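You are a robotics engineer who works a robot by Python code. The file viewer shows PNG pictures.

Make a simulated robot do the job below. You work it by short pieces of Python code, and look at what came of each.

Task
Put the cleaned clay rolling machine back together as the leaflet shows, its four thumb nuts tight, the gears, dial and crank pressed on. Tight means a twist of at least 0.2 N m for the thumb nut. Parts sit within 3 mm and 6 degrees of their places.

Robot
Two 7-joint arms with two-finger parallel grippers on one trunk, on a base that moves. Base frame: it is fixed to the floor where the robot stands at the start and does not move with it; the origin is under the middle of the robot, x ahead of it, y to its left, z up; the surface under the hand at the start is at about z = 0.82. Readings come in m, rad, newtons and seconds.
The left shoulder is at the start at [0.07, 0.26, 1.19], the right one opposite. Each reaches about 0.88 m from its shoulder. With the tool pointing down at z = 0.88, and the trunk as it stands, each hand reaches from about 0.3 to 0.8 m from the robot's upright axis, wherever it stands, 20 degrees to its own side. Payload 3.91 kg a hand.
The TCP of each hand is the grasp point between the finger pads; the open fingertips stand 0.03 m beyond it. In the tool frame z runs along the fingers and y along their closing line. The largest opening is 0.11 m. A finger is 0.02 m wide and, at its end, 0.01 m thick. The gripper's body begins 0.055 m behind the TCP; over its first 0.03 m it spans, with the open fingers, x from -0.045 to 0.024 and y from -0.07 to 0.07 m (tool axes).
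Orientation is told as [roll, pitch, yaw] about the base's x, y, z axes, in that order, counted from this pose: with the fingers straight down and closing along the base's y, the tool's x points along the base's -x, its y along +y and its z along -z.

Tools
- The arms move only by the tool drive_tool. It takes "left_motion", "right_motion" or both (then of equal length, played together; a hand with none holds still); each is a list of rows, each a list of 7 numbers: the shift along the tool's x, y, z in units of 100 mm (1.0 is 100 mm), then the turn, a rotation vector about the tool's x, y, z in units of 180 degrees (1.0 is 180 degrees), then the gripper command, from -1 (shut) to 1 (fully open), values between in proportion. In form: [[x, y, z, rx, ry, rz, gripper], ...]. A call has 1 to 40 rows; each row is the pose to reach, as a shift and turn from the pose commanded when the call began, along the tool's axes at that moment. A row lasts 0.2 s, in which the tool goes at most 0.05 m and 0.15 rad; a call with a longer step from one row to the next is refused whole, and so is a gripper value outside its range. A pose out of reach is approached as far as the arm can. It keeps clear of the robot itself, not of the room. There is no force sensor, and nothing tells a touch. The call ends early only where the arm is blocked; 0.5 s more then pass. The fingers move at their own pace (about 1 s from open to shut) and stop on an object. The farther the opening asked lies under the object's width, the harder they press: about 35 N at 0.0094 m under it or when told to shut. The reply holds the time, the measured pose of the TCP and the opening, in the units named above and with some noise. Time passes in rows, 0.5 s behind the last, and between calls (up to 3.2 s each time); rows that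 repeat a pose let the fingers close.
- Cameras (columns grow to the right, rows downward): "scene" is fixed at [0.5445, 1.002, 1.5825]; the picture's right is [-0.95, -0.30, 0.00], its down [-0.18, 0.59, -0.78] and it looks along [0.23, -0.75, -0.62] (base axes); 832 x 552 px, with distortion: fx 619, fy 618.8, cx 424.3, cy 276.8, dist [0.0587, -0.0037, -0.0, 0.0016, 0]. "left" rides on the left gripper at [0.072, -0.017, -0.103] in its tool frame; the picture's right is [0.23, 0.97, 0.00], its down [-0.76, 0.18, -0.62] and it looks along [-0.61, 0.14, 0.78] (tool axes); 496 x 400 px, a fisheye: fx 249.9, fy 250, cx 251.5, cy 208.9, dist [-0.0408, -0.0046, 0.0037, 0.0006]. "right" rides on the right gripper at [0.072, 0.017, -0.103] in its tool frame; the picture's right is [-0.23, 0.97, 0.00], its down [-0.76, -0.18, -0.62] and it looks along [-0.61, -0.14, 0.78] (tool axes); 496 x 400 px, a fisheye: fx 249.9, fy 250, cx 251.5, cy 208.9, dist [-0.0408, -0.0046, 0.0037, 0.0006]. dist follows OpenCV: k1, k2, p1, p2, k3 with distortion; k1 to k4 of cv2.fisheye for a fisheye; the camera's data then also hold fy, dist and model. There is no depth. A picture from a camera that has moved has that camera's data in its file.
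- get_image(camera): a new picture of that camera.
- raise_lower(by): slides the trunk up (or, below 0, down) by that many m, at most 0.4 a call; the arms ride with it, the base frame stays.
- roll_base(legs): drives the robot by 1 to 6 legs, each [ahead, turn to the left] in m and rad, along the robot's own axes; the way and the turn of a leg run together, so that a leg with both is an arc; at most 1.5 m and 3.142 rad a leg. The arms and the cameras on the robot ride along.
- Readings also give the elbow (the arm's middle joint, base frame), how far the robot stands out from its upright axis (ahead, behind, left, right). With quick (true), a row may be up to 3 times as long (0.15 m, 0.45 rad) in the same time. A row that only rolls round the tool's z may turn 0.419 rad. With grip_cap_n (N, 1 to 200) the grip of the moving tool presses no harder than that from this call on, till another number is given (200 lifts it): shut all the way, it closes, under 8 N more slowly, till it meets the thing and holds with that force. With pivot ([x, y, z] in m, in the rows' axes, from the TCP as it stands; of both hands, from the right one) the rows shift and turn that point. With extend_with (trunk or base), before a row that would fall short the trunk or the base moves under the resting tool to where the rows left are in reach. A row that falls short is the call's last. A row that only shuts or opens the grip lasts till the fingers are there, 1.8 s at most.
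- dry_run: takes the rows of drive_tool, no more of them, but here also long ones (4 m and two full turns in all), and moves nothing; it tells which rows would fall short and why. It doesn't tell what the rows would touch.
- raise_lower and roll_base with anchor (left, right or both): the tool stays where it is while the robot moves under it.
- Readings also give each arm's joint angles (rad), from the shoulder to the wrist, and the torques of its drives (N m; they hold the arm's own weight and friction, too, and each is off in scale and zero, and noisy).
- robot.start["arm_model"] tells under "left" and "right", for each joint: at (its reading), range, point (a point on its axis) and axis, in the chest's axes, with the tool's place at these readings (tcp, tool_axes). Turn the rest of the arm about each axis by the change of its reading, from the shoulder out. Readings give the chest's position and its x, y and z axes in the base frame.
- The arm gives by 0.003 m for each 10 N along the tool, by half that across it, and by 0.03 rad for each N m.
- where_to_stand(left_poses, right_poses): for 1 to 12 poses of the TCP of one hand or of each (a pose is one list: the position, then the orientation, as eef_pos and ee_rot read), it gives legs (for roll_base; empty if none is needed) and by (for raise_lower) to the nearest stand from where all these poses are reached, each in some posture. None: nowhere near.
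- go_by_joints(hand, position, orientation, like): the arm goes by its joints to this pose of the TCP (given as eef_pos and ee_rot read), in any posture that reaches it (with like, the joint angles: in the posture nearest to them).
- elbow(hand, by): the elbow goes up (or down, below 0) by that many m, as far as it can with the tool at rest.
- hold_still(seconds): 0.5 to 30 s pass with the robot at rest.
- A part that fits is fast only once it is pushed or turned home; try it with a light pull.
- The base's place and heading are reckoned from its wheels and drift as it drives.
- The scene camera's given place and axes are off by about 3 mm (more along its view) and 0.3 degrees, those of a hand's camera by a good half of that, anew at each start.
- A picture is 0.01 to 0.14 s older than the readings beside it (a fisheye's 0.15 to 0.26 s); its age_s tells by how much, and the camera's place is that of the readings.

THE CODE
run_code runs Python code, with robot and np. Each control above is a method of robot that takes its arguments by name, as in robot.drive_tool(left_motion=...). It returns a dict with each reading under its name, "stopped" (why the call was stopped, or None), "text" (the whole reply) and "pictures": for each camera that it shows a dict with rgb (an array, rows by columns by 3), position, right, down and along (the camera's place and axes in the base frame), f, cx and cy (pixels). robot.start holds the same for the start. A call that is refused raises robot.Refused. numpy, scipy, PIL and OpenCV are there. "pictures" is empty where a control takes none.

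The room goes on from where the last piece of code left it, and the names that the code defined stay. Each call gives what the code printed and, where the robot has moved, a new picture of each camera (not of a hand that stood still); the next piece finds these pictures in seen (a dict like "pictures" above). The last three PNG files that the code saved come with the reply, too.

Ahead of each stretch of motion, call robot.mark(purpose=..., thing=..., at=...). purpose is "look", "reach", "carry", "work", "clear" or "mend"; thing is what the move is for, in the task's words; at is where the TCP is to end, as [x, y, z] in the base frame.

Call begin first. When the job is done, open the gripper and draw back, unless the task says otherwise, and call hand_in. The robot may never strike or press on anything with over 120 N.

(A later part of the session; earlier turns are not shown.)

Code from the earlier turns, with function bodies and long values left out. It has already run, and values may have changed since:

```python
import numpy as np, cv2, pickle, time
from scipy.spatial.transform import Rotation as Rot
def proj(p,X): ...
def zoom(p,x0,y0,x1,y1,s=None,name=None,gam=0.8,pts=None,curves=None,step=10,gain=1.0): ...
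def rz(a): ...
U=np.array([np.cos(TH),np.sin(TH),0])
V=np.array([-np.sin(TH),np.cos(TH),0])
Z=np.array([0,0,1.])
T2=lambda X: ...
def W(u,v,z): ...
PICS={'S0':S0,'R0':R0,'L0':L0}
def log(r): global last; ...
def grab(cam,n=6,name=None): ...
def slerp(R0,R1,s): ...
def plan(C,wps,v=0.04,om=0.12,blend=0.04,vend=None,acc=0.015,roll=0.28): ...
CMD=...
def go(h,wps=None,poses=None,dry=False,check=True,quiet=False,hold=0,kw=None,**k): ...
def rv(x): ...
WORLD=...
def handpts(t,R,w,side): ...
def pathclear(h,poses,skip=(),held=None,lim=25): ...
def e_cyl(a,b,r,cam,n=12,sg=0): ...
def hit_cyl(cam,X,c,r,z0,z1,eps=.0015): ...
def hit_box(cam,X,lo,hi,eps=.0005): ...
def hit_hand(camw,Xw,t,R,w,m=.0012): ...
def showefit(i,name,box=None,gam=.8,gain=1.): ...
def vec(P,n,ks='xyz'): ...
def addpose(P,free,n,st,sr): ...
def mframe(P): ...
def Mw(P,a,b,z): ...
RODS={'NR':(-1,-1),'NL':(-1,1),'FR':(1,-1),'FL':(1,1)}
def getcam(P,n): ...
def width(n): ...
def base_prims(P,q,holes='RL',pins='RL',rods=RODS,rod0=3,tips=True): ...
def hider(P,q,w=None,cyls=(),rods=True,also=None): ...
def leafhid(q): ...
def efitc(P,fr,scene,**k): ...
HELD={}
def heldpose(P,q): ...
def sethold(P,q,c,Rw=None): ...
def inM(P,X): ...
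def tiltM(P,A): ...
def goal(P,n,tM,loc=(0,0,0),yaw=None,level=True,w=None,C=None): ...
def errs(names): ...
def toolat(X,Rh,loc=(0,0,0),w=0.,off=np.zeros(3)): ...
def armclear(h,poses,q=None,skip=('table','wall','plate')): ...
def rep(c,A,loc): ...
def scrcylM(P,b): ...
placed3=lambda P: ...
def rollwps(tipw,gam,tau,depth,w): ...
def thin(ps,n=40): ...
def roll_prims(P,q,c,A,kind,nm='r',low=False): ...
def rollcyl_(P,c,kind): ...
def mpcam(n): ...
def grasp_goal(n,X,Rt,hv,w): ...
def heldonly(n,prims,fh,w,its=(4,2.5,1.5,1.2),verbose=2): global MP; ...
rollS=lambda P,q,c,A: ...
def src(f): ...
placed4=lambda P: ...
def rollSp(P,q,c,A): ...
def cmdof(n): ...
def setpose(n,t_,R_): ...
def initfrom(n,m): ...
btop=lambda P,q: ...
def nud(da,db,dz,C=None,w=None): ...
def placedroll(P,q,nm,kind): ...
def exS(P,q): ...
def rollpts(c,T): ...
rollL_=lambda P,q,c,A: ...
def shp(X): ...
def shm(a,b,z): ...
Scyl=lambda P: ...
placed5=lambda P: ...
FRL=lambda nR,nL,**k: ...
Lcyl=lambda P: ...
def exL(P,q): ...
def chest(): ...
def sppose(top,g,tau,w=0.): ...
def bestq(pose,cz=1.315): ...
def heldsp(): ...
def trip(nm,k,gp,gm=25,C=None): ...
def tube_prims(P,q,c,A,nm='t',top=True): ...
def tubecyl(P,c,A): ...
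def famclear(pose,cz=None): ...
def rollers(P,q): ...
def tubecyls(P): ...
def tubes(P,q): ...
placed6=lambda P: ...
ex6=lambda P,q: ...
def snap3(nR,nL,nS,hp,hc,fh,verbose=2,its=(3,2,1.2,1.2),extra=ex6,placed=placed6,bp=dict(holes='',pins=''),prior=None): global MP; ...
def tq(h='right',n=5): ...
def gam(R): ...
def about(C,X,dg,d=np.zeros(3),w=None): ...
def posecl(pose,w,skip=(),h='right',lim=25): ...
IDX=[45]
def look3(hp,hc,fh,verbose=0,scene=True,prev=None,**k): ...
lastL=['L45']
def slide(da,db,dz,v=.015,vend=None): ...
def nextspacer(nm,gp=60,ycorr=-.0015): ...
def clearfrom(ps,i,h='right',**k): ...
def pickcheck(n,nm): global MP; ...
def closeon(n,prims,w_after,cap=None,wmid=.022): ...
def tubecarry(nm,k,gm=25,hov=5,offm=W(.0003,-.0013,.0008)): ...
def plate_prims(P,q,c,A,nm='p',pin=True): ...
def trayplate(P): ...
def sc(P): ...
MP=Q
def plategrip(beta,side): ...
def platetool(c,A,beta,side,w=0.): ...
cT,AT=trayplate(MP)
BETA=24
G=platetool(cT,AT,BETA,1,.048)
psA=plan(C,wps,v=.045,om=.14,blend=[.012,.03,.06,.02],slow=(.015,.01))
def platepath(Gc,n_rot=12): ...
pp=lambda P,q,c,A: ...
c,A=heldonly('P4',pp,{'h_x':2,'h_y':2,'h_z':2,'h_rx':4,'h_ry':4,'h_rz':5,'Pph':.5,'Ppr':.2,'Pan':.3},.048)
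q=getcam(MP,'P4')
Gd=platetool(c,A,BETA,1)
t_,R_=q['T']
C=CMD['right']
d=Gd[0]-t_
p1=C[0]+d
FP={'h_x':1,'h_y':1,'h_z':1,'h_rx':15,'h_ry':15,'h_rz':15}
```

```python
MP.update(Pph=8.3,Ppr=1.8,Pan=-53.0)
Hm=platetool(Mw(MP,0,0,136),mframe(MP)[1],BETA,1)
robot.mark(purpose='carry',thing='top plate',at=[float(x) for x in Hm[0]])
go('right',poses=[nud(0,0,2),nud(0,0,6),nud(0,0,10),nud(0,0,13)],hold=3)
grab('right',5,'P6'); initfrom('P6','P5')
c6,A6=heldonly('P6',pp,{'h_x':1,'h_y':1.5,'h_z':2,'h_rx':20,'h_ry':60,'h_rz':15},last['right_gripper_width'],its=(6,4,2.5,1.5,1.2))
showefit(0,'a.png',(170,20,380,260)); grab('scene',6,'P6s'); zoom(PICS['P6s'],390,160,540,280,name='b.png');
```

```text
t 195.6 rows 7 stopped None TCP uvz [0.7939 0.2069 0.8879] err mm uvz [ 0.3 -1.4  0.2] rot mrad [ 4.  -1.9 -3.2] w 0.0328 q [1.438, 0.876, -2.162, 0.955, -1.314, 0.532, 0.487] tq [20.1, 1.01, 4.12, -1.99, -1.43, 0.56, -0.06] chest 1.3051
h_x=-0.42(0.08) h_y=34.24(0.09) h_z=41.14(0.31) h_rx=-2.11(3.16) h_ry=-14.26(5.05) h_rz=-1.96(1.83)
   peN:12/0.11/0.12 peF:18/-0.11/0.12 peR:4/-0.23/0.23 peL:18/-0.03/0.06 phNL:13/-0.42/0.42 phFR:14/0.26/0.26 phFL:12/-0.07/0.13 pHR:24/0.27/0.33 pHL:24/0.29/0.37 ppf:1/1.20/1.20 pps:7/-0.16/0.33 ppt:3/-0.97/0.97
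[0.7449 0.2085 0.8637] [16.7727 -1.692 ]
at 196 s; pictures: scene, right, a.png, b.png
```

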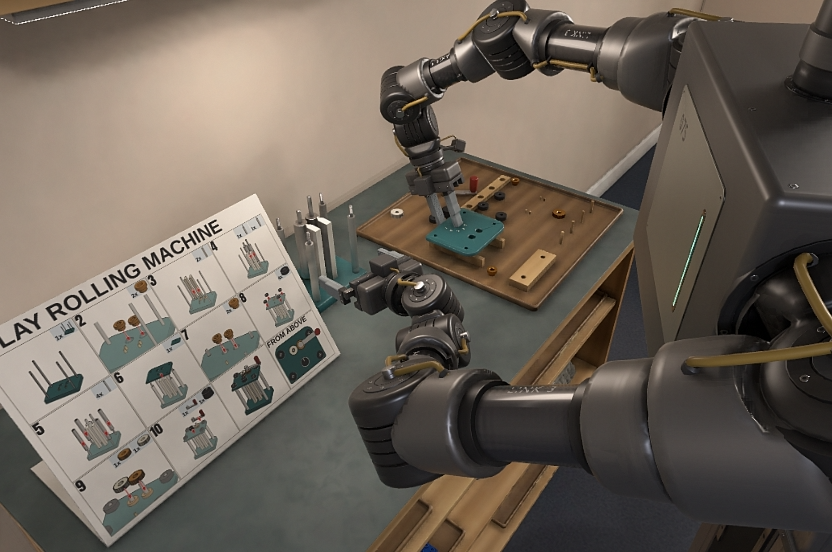

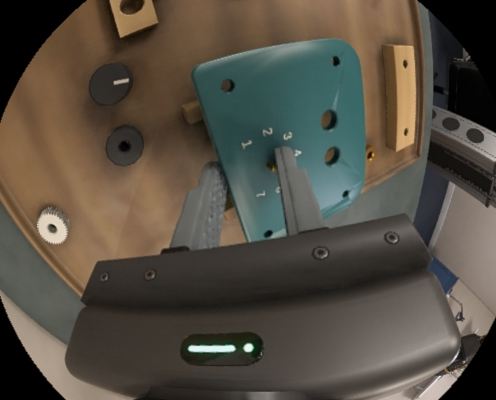

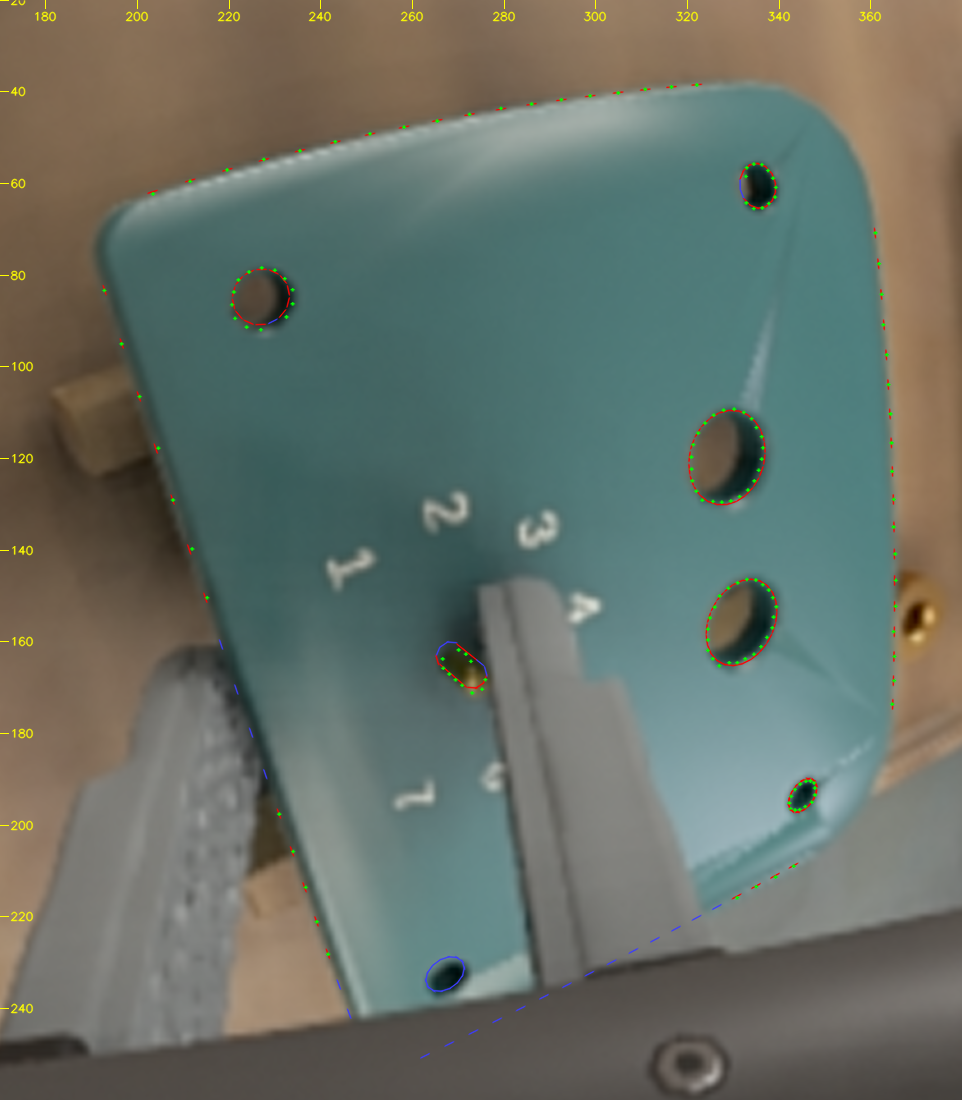

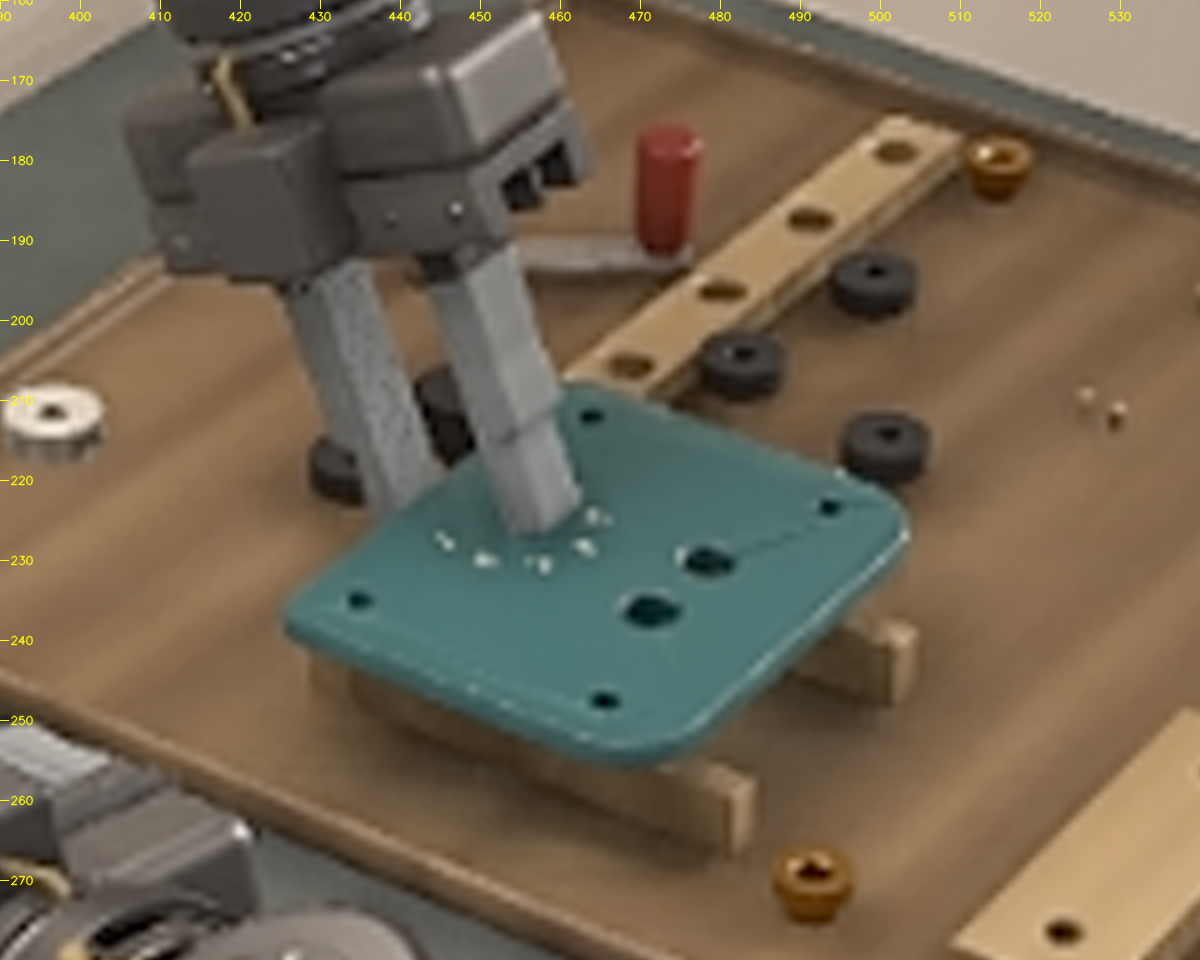

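```python
MP.update(h_rx=0.,h_ry=-3.,h_z=40.6)
WORLD.pop('plate',None)
C=CMD['right']; AM=mframe(MP)[1]
H=toolat(Mw(MP,0,0,183),AM,(0,0,0),C[2],W(.0003,-.0006,0))
tot=Rot.from_matrix(H[1]@C[1].T).as_rotvec(); print(tot)
tot=np.arctan2(*(H[1]@C[1].T)[[1,0],0])%(2*np.pi); dRl=(rz(tot)@C[1]).T@H[1]
p0=C[0]+Z*.025; p1=W(.795,.27,H[0][2]+.008); p2=H[0]-V*.05-U*.015+Z*.008
wps=[(p0,C[1],C[2])]; n=12
for s in np.arange(1,n+1)/n:
    pos=p0+(p1-p0)*min(1,s/.7) if s<=.7 else p1+(p2-p1)*(s-.7)/.3
    wps.append((pos,rz(tot*s)@C[1]@slerp(np.eye(3),dRl,s),C[2]))
wps+=[(H[0]+Z*.006-V*.008,H[1],C[2]),H]
ps=plan(C,wps,v=.035,om=.125,blend=.02,acc=.009,slow=(.012,.008))
PP=np.array([[a,b,z] for a in np.linspace(-53,61,20) for b in np.linspace(-70,70,24) for z in (0,-8)])*1e-3
from scipy.spatial import cKDTree
def plateclear(ps):
    Wd=dict(WORLD); Wd['otherhand']=handpts(*CMD['left'],-1); T={k:cKDTree(v) for k,v in Wd.items()}; out={}
    Rh=HELD['R']@rv(vec(MP,'h_r'))
    for i,(t_,R_,w) in enumerate(ps):
        X=t_+(vec(MP,'h_')+PP@Rh.T)@R_.T
        for k,tr in T.items():
            d=tr.query(X)[0].min()*1e3
            if d<40 and d<out.get(k,(1e9,))[0]: out[k]=(round(d,1),i)
    return out
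print(len(ps),plateclear(ps),pathclear('right',ps),armclear('right',ps))
go('right',poses=ps,dry=True);
```

```text
[0.007  0.0038 3.1238]
32 {'NR': (np.float64(24.5), 31), 'FR': (np.float64(24.5), 31), 'rL': (np.float64(7.2), 31), 'rS': (np.float64(24.0), 31), 'NL': (np.float64(24.5), 31), 'FL': (np.float64(24.5), 31)} {} {'qend': [1.91, 0.63, -2.22, 1.77, -1.08, -0.23, -1.59], 'ikerr': np.float64(0.0001)}
32 rows: every row is in reach
at 196 s; pictures: scene
```

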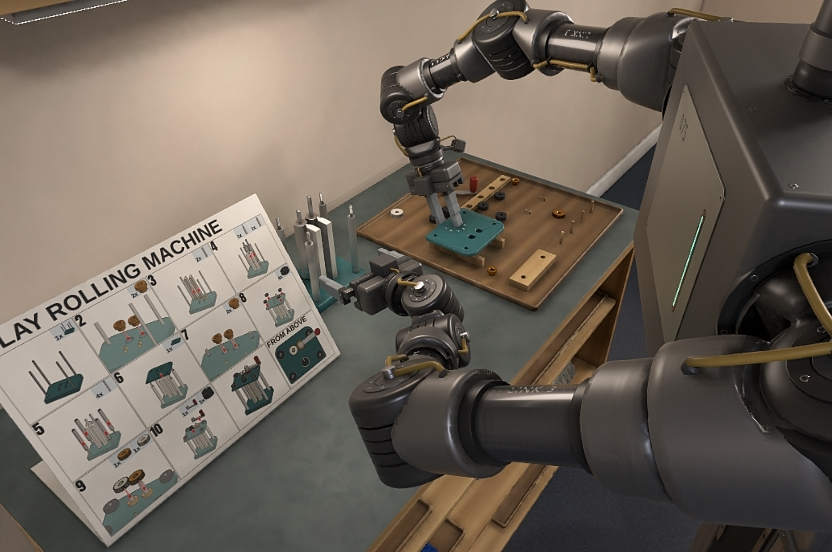

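```python
go('right',poses=ps,hold=2);
grab('right',5,'R57'); grab('left',4,'L57'); grab('scene',8,'S57'); IDX[0]=57
zoom(PICS['R57'],100,0,420,260,name='a.png',step=20); zoom(PICS['L57'],140,100,340,260,name='b.png',step=20); zoom(PICS['S57'],245,140,395,290,name='c.png');
```

```text
t 203.0 rows 34 stopped None TCP uvz [0.8516 0.4758 1.0461] err mm uvz [-0.1 -0.4  2.2] rot mrad [4.8 5.4 4.2] w 0.0328 q [1.89, 0.646, -2.162, 1.772, -1.122, -0.241, -1.604] tq [24.01, -2.49, 7.53, -1.43, -0.26, -0.78, -0.03] chest 1.3038
at 203 s; pictures: scene, right, a.png, b.png, c.png
```

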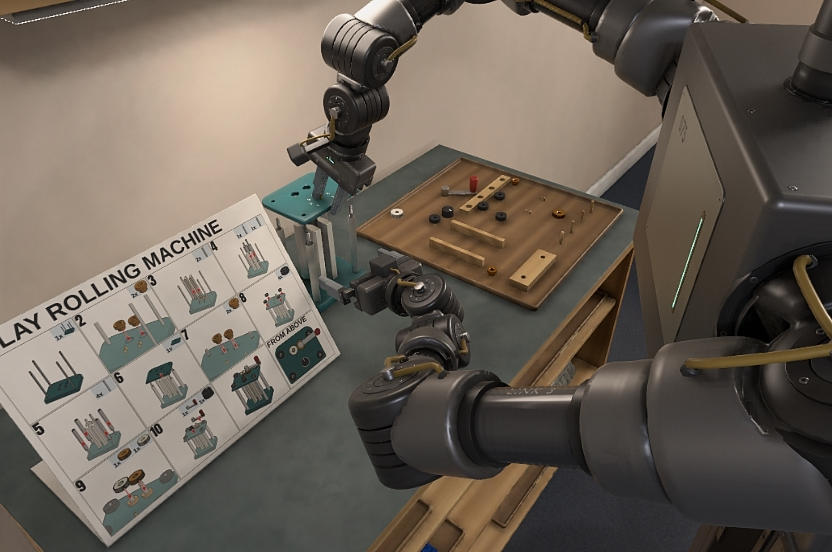

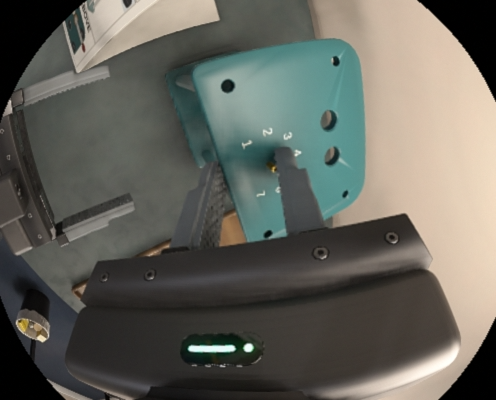

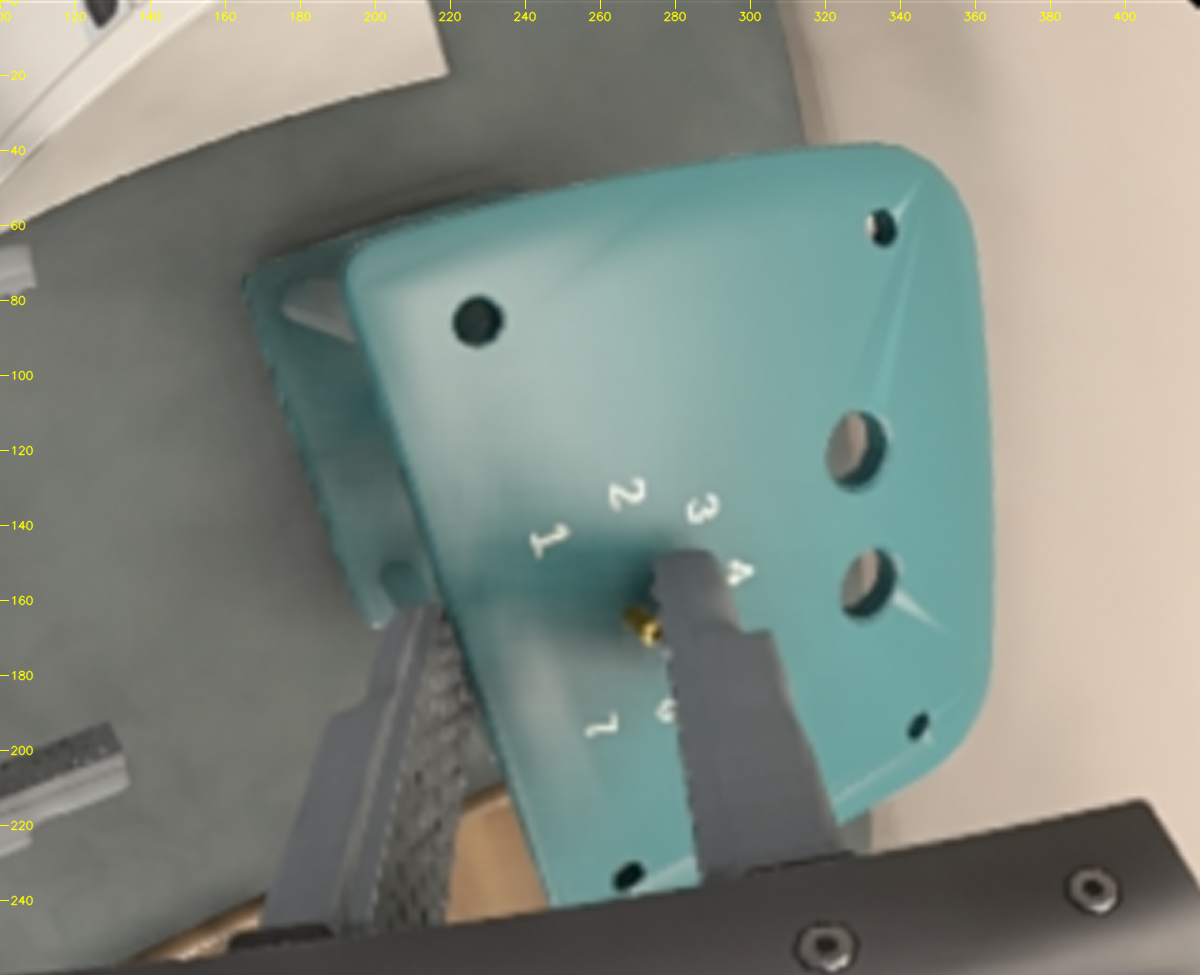

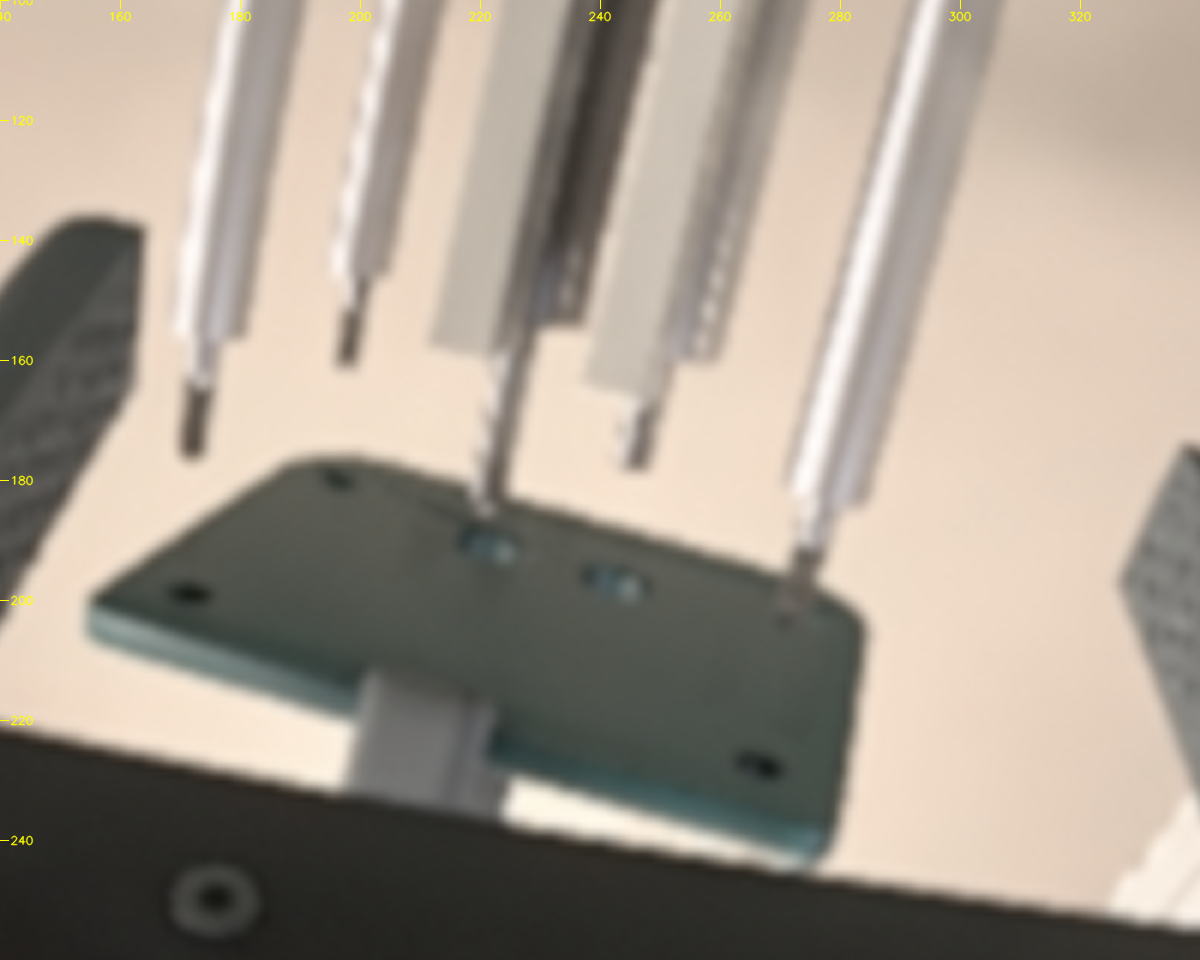

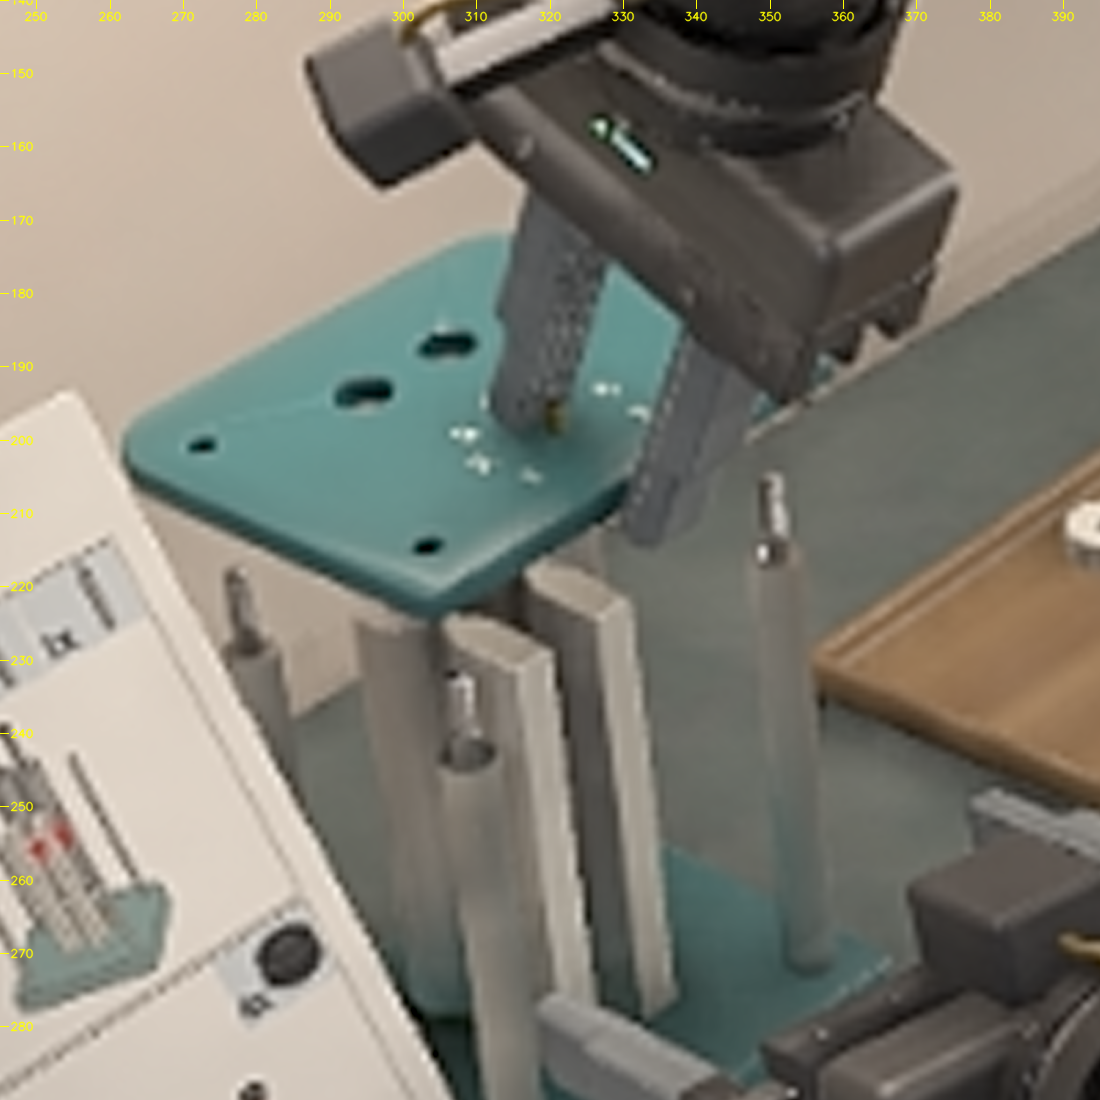

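```python
def rodtops(P,q,z0=130.5):
    pr={}
    for k,(a,b) in RODS.items():
        pr['thr'+k]=e_cyl(Mw(P,a*37,b*54,z0),Mw(P,a*37,b*54,148),P['rr']*1e-3,q['position'],7)
    return pr
def platehid(q,c,A,th):
    cl=A.T@(q['position']-c)
    return lambda nm,X: np.zeros(len(X),bool) if nm[0]=='p' else hit_box(cl,(X-c)@A,(-.0545,-.0715,-th*1e-3-.0008),(.062,.0715,.0008))
def platescene(nR,nL,nS):
    def sc(P):
        qR=getcam(P,nR); c,A=heldpose(P,qR); wR=width(nR); out=[]
        for n in (nR,nL,nS):
            q=dict(getcam(P,n))
            if n==nS: q['cx']=q['cx']+P['sdx']; q['cy']=q['cy']+P['sdy']
            pr={k:v for k,v in base_prims(P,q,holes='',pins='',rod0=200).items() if (k[:3]=='tip' and n==nL) or (k[0]=='e' and n!=nS)}
            pr.update(tubes(P,q))
            if n!=nR: pr.update(rodtops(P,q)); pr.update(rollers(P,q))
            pl=plate_prims(P,q,c,A,pin=False)
            if n==nL: pl={k:v[:3]+(0,) for k,v in pl.items()}
            pr.update(pl); ph=platehid(q,c,A,P['Pth'])
            def also(nm,X,q=q,n=n,ph=ph):
                h=ph(nm,X)
                if n!=nR: h=h|hit_hand(q['position'],X,*qR['T'],wR,.002)
                if n==nS: h=h|leafhid(q)(nm,X)|(proj(q,X)[:,1]>272)|hit_cyl(q['position'],X,qR['position'],.025,qR['position'][2]-.018,qR['position'][2]+.03)
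                return h
            out.append((q,pr,hider(P,q,wR if n==nR else (.11 if n==nL else None),placed6(P),also=also)))
        return out
    return sc
def platefit(nR,nL,nS,fh,verbose=2,its=(3,2,1.2,1.2)):
    global MP
    fr=dict(fh); addpose(MP,fr,nR,.8,1.8); addpose(MP,fr,nL,1,1.8); fr.update(sdx=1,sdy=1)
    MP=efitc(MP,fr,platescene(nR,nL,nS),verbose=verbose,its=its); c,A=heldpose(MP,getcam(MP,nR))
    print('tilt',np.round(tiltM(MP,A),1)); rep(c,A,(0,0,-7.8))
    for k,(a,b) in RODS.items(): print(k,np.round(inM(MP,c+A@np.array([a*37,b*54,-7.8])*1e-3)-[a*37,b*54,0],2),end=' ')
    print(); errs([nR]); return c,A
mpcam('R57'); initfrom('L57','L55'); lastL[0]='L57'
FPM={'h_x':.3,'h_y':.3,'h_z':.6,'h_rx':5,'h_ry':8,'h_rz':3,'Pth':.4}
c,A=platefit('R57','L57','S57',FPM,its=(4,3,2,1.2,1.2))
showefit(0,'a.png',(150,20,380,260)); showefit(1,'b.png',(140,100,320,260)); showefit(2,'c.png',(255,160,375,280));
```

```text
h_x=-0.70(0.09) h_y=34.29(0.09) h_z=40.74(0.22) h_rx=0.19(2.06) h_ry=0.03(2.41) h_rz=-1.11(1.55) Pth=7.04(0.22) R57.x=2.21(0.24) R57.rx=0.50(1.28) R57.y=0.31(0.23) R57.ry=-0.96(1.26) R57.z=1.23(0.32) R57.rz=-0.91(1.50) L57.x=-1.40(0.28) L57.rx=-0.31(1.06) L57.y=-0.82(0.19) L57.ry=-0.95(1.37) L57.z=0.65(0.24) L57.rz=-0.14(1.36) sdx=0.32(0.08) sdy=0.68(0.14)
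   eN:14/-0.38/0.38 eL:3/-0.28/0.28 TNLbody:22/-0.19/0.19 TNLbot:15/0.45/0.45 TNRbody:3/-0.44/0.63 TNRbot:15/-0.49/0.58 peN:11/-0.03/0.22 peF:18/-0.43/0.43 peR:2/0.05/0.05 peL:18/0.28/0.28 phNL:14/-0.66/0.66 phFR:14/0.27/0.27 phFL:13/-0.08/0.15 pHR:24/0.24/0.30 pHL:24/-0.10/0.35
   tipNL:3/0.05/0.13 tipFR:3/0.01/0.07 eN:14/-0.19/0.19 eR:7/-0.05/0.14 TNLbody:40/-0.23/0.23 TNLbot:8/-0.03/0.06 TNLtop:7/-0.67/0.67 TFRbody:40/0.49/0.49 TFRbot:8/-0.15/0.22 TFRtop:7/-0.07/0.37 TNRbody:40/0.45/0.45 TNRbot:8/-0.08/0.16 TNRtop:9/-0.26/0.35 thrNR:13/0.27/0.29 thrNL:12/-0.09/0.55 thrFR:13/0.41/0.44 Sshaft:3/0.41/0.41 Lshaft:7/0.03/0.18 peN:4/-0.10/0.17 peF:16/-0.13/0.13 peR:18/0.41/0.41 peL:16/0.05/0.11 phNR:14/-0.23/0.23 phNL:14/-0.45/0.45 phFR:11/-0.05/0.38 pHR:23/0.38/0.40 pHL:23/0.34/0.47
   TFLbody:7/-0.05/0.19 TFLtop:6/0.11/0.11 TNLbody:20/-0.01/0.21 TNLtop:8/0.01/0.14 TFRbody:2/-0.32/0.32 TNRbody:36/-0.04/0.47 TNRtop:8/0.56/0.56 TNRbot:3/0.13/0.25 thrNR:14/0.04/0.28 thrNL:13/-0.02/0.31 thrFL:13/-0.08/0.08 peN:7/-0.03/0.12 peF:18/0.06/0.07 peL:18/0.25/0.25 phNL:14/0.05/0.09 phFL:14/0.10/0.10 pHR:20/0.28/0.28 pHL:24/0.24/0.27
tilt [ 6.8 -5.6]
point [  1.64   1.89 178.07] yaw mrad 4.8
NR [  1.9    1.72 178.02] NL [  1.38   1.71 178.63] FR [  1.9    2.07 177.52] FL [  1.38   2.07 178.13] 
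R57 [2.   1.19 3.16] [5.5 3.7 4. ] reading [-0.1 -0.4  2.2] prior [0.  0.2 1.9]
at 203 s; pictures: a.png, b.png, c.png
```

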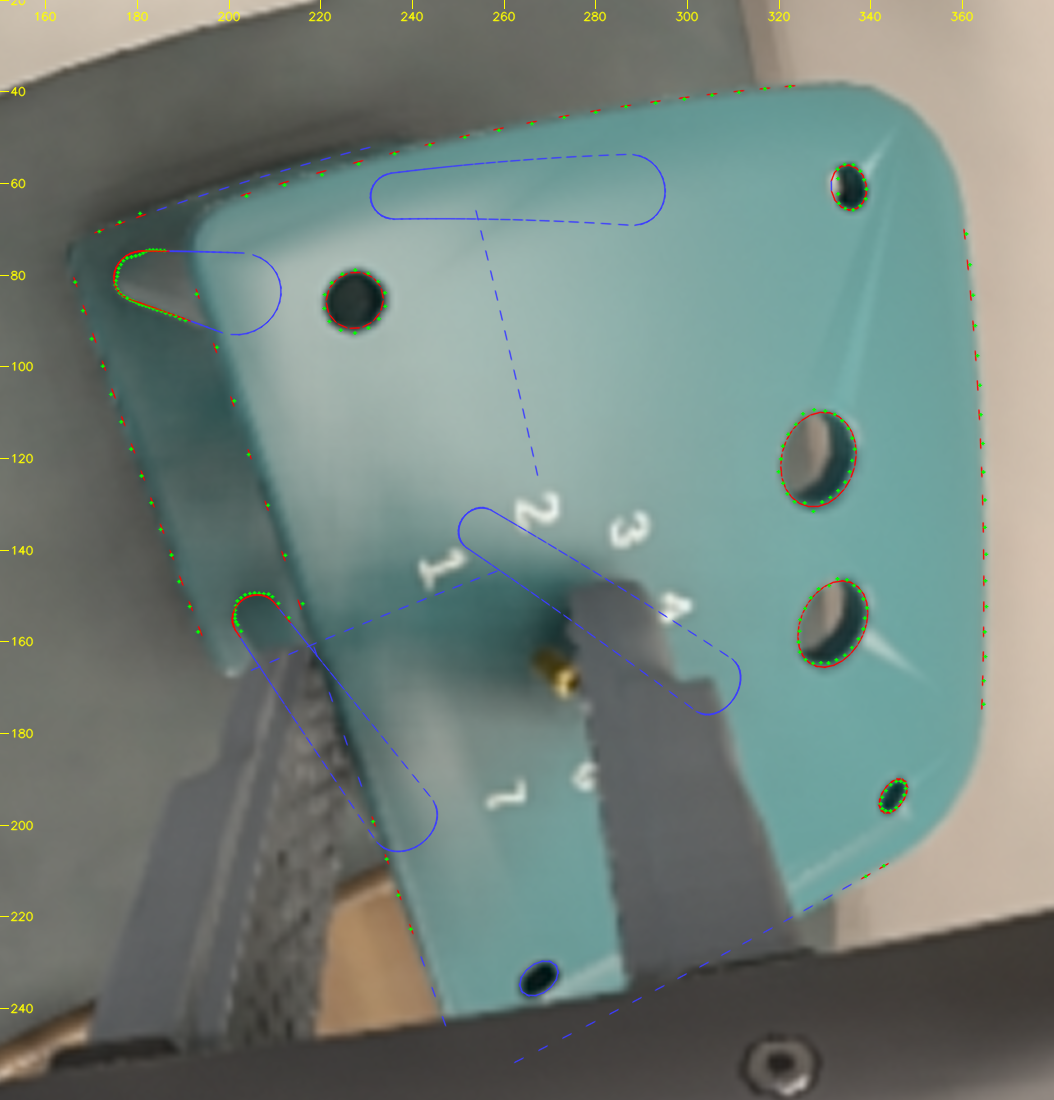

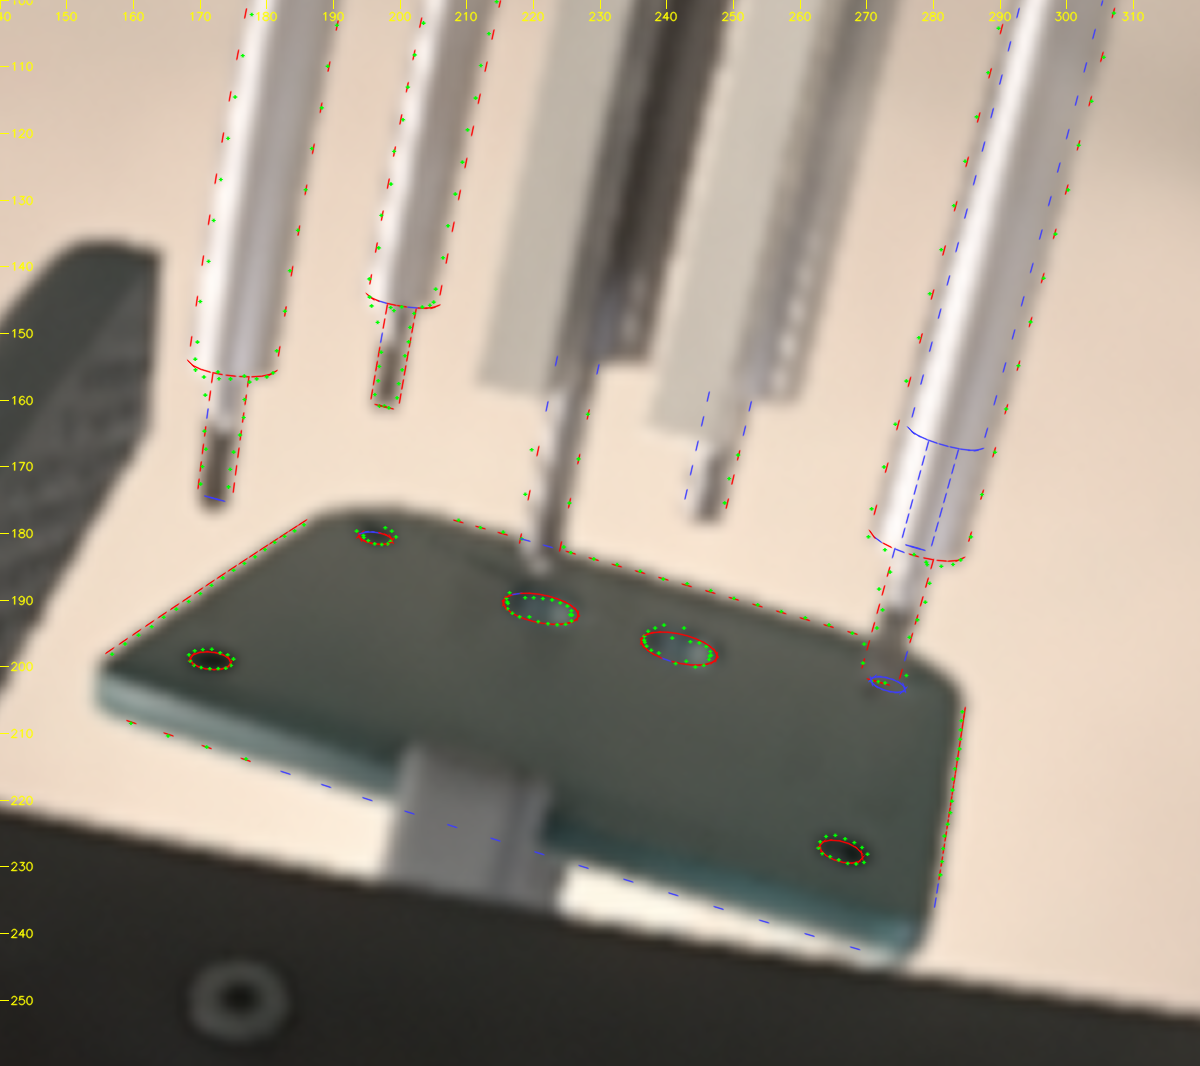

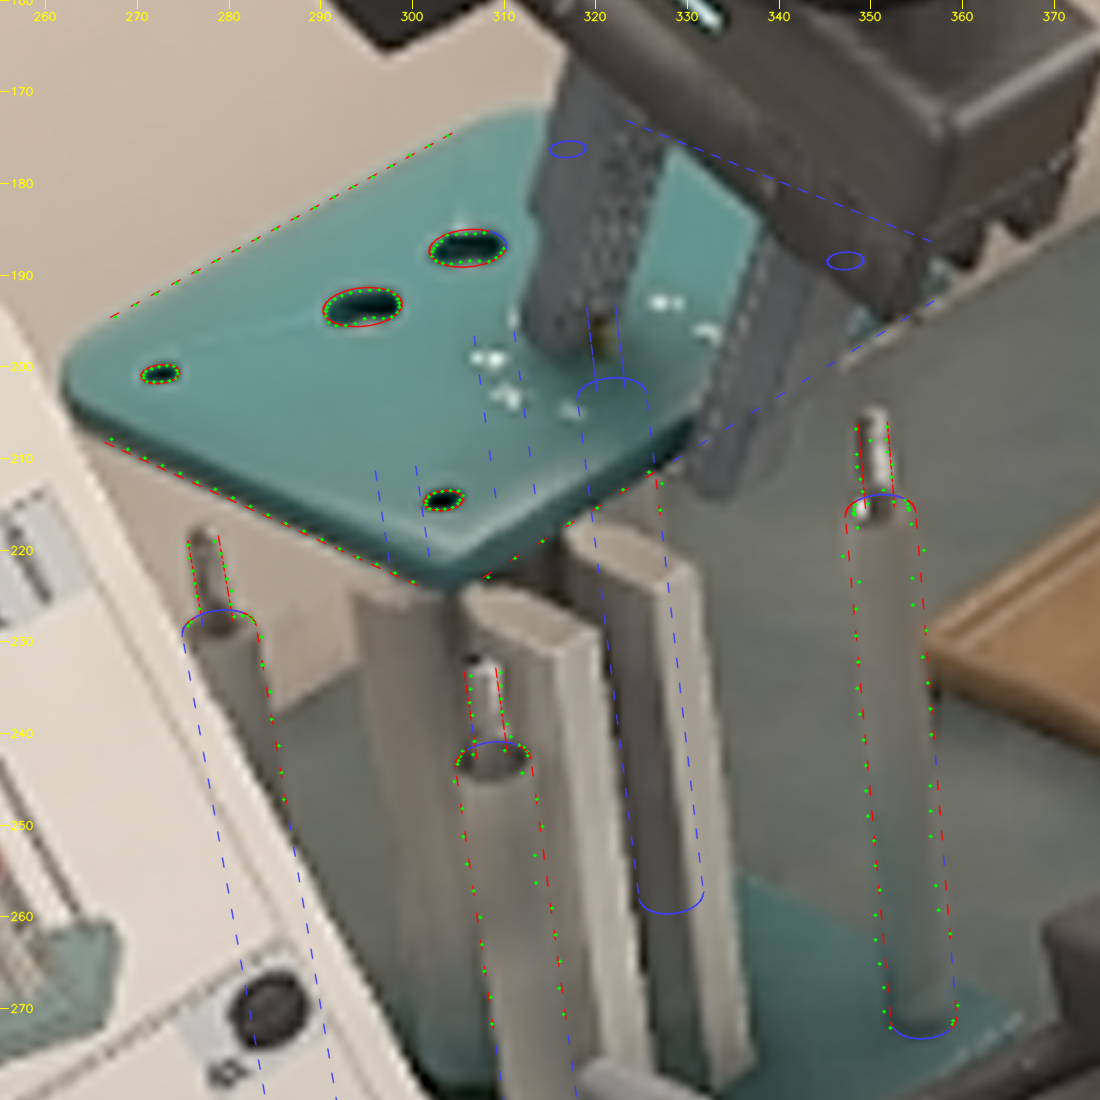

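```python
g=goal(MP,'R57',(0,0,154.5),loc=(0,0,-7.8),yaw=0.,level=True); C=CMD['right']
dz=g[0][2]-C[0][2]; mid=(np.array([g[0][0],g[0][1],C[0][2]-.004]),g[1],C[2])
go('right',poses=[(C[0]+(mid[0]-C[0])*.6,slerp(C[1],g[1],.6),C[2]),mid]+[(mid[0]+(g[0]-mid[0])*s,g[1],C[2]) for s in (.3,.6,.85,1)],hold=2)
def lookplate(fh=None,verbose=1):
    i=IDX[0]; j=i+1; IDX[0]=j
    grab('right',5,'R%d'%j); grab('left',5,'L%d'%j); grab('scene',8,'S%d'%j); initfrom('R%d'%j,'R%d'%i); initfrom('L%d'%j,lastL[0]); lastL[0]='L%d'%j
    return platefit('R%d'%j,'L%d'%j,'S%d'%j,fh or {'h_x':.15,'h_y':.15,'h_z':.3,'h_rx':3,'h_ry':3,'h_rz':2},verbose=verbose)
c,A=lookplate(verbose=2)
showefit(0,'a.png',(150,20,380,260)); showefit(1,'b.png',(140,100,320,240)); showefit(2,'c.png',(255,160,375,280));
```

```text
t 204.7 rows 8 stopped None TCP uvz [0.8481 0.4754 1.0217] err mm uvz [-1.8  0.7  1.7] rot mrad [2.4 2.2 0. ] w 0.0328 q [1.838, 0.637, -2.173, 1.765, -1.101, -0.291, -1.59] tq [23.5, -2.68, 7.9, -1.56, -0.23, -0.67, -0.06] chest 1.3038
h_x=-0.77(0.08) h_y=34.41(0.08) h_z=40.70(0.18) h_rx=0.89(1.75) h_ry=1.46(1.85) h_rz=-0.42(1.36) R58.x=2.31(0.24) R58.rx=-0.26(1.25) R58.y=-1.11(0.22) R58.ry=-0.05(1.32) R58.z=1.14(0.26) R58.rz=-0.10(1.50) L58.x=-0.94(0.30) L58.rx=-0.85(1.09) L58.y=-0.98(0.19) L58.ry=-0.68(1.37) L58.z=0.27(0.24) L58.rz=-0.13(1.38) sdx=0.12(0.09) sdy=0.56(0.13)
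   eN:14/-0.23/0.23 eL:14/-0.23/0.23 TNLbody:10/-0.08/0.13 TNLbot:15/0.30/0.30 TNRbot:9/-0.14/0.57 peN:10/-0.19/0.39 peF:18/-0.31/0.31 peR:2/-0.05/0.17 peL:18/0.17/0.17 phNL:11/-0.52/0.52 phFR:14/0.23/0.23 phFL:13/-0.02/0.11 pHR:18/-0.17/0.38 pHL:23/0.31/0.62
   tipNR:3/0.31/0.31 tipFR:1/1.11/1.11 eN:14/-0.26/0.26 eR:7/-0.17/0.19 TNLbody:40/-0.24/0.24 TNLbot:8/-0.09/0.10 TNLtop:9/-0.93/1.02 TFRbody:40/0.50/0.50 TFRbot:8/-0.11/0.23 TFRtop:7/0.14/0.21 TNRbody:40/0.40/0.40 TNRbot:9/-0.00/0.11 TNRtop:9/-0.35/0.40 thrNR:11/0.22/0.40 thrNL:14/-0.29/0.46 thrFR:11/0.43/0.43 Sshaft:5/-0.10/0.44 Lshaft:3/0.05/0.30 peN:14/-0.00/0.11 peF:14/-0.08/0.08 peR:11/0.41/0.41 peL:18/0.16/0.16 phNR:14/-0.31/0.31 phNL:14/-0.26/0.31 phFR:10/-0.21/0.43 pHR:16/-0.07/0.42 pHL:18/0.36/0.53
   TFLbody:7/-0.26/0.26 TFLtop:5/0.08/0.08 TNLbody:20/0.19/0.30 TNLtop:8/-0.02/0.15 TNRbody:32/0.05/0.43 TNRtop:4/0.14/0.17 TNRbot:3/-0.15/0.15 thrNR:2/-0.28/0.28 thrNL:6/-0.08/0.39 thrFL:4/0.14/0.20 Lshaft:2/0.81/0.81 peN:7/0.08/0.08 peF:13/0.05/0.05 peL:18/0.26/0.26 phNL:14/-0.16/0.18 phFL:14/0.08/0.08 pHR:14/-0.10/0.25 pHL:24/0.35/0.38
tilt [0.2 4. ]
point [ -1.63  -1.09 153.55] yaw mrad -3.2
NR [ -1.81  -0.97 153.78] NL [ -1.46  -0.98 153.35] FR [ -1.81  -1.21 153.76] FL [ -1.46  -1.21 153.33] 
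R58 [0.24 0.52 2.07] [0.8 2.5 0.1] reading [-1.8  0.7  1.7] prior [-2.3  0.8  0.9]
at 205 s; pictures: scene, right, a.png, b.png, c.png
```

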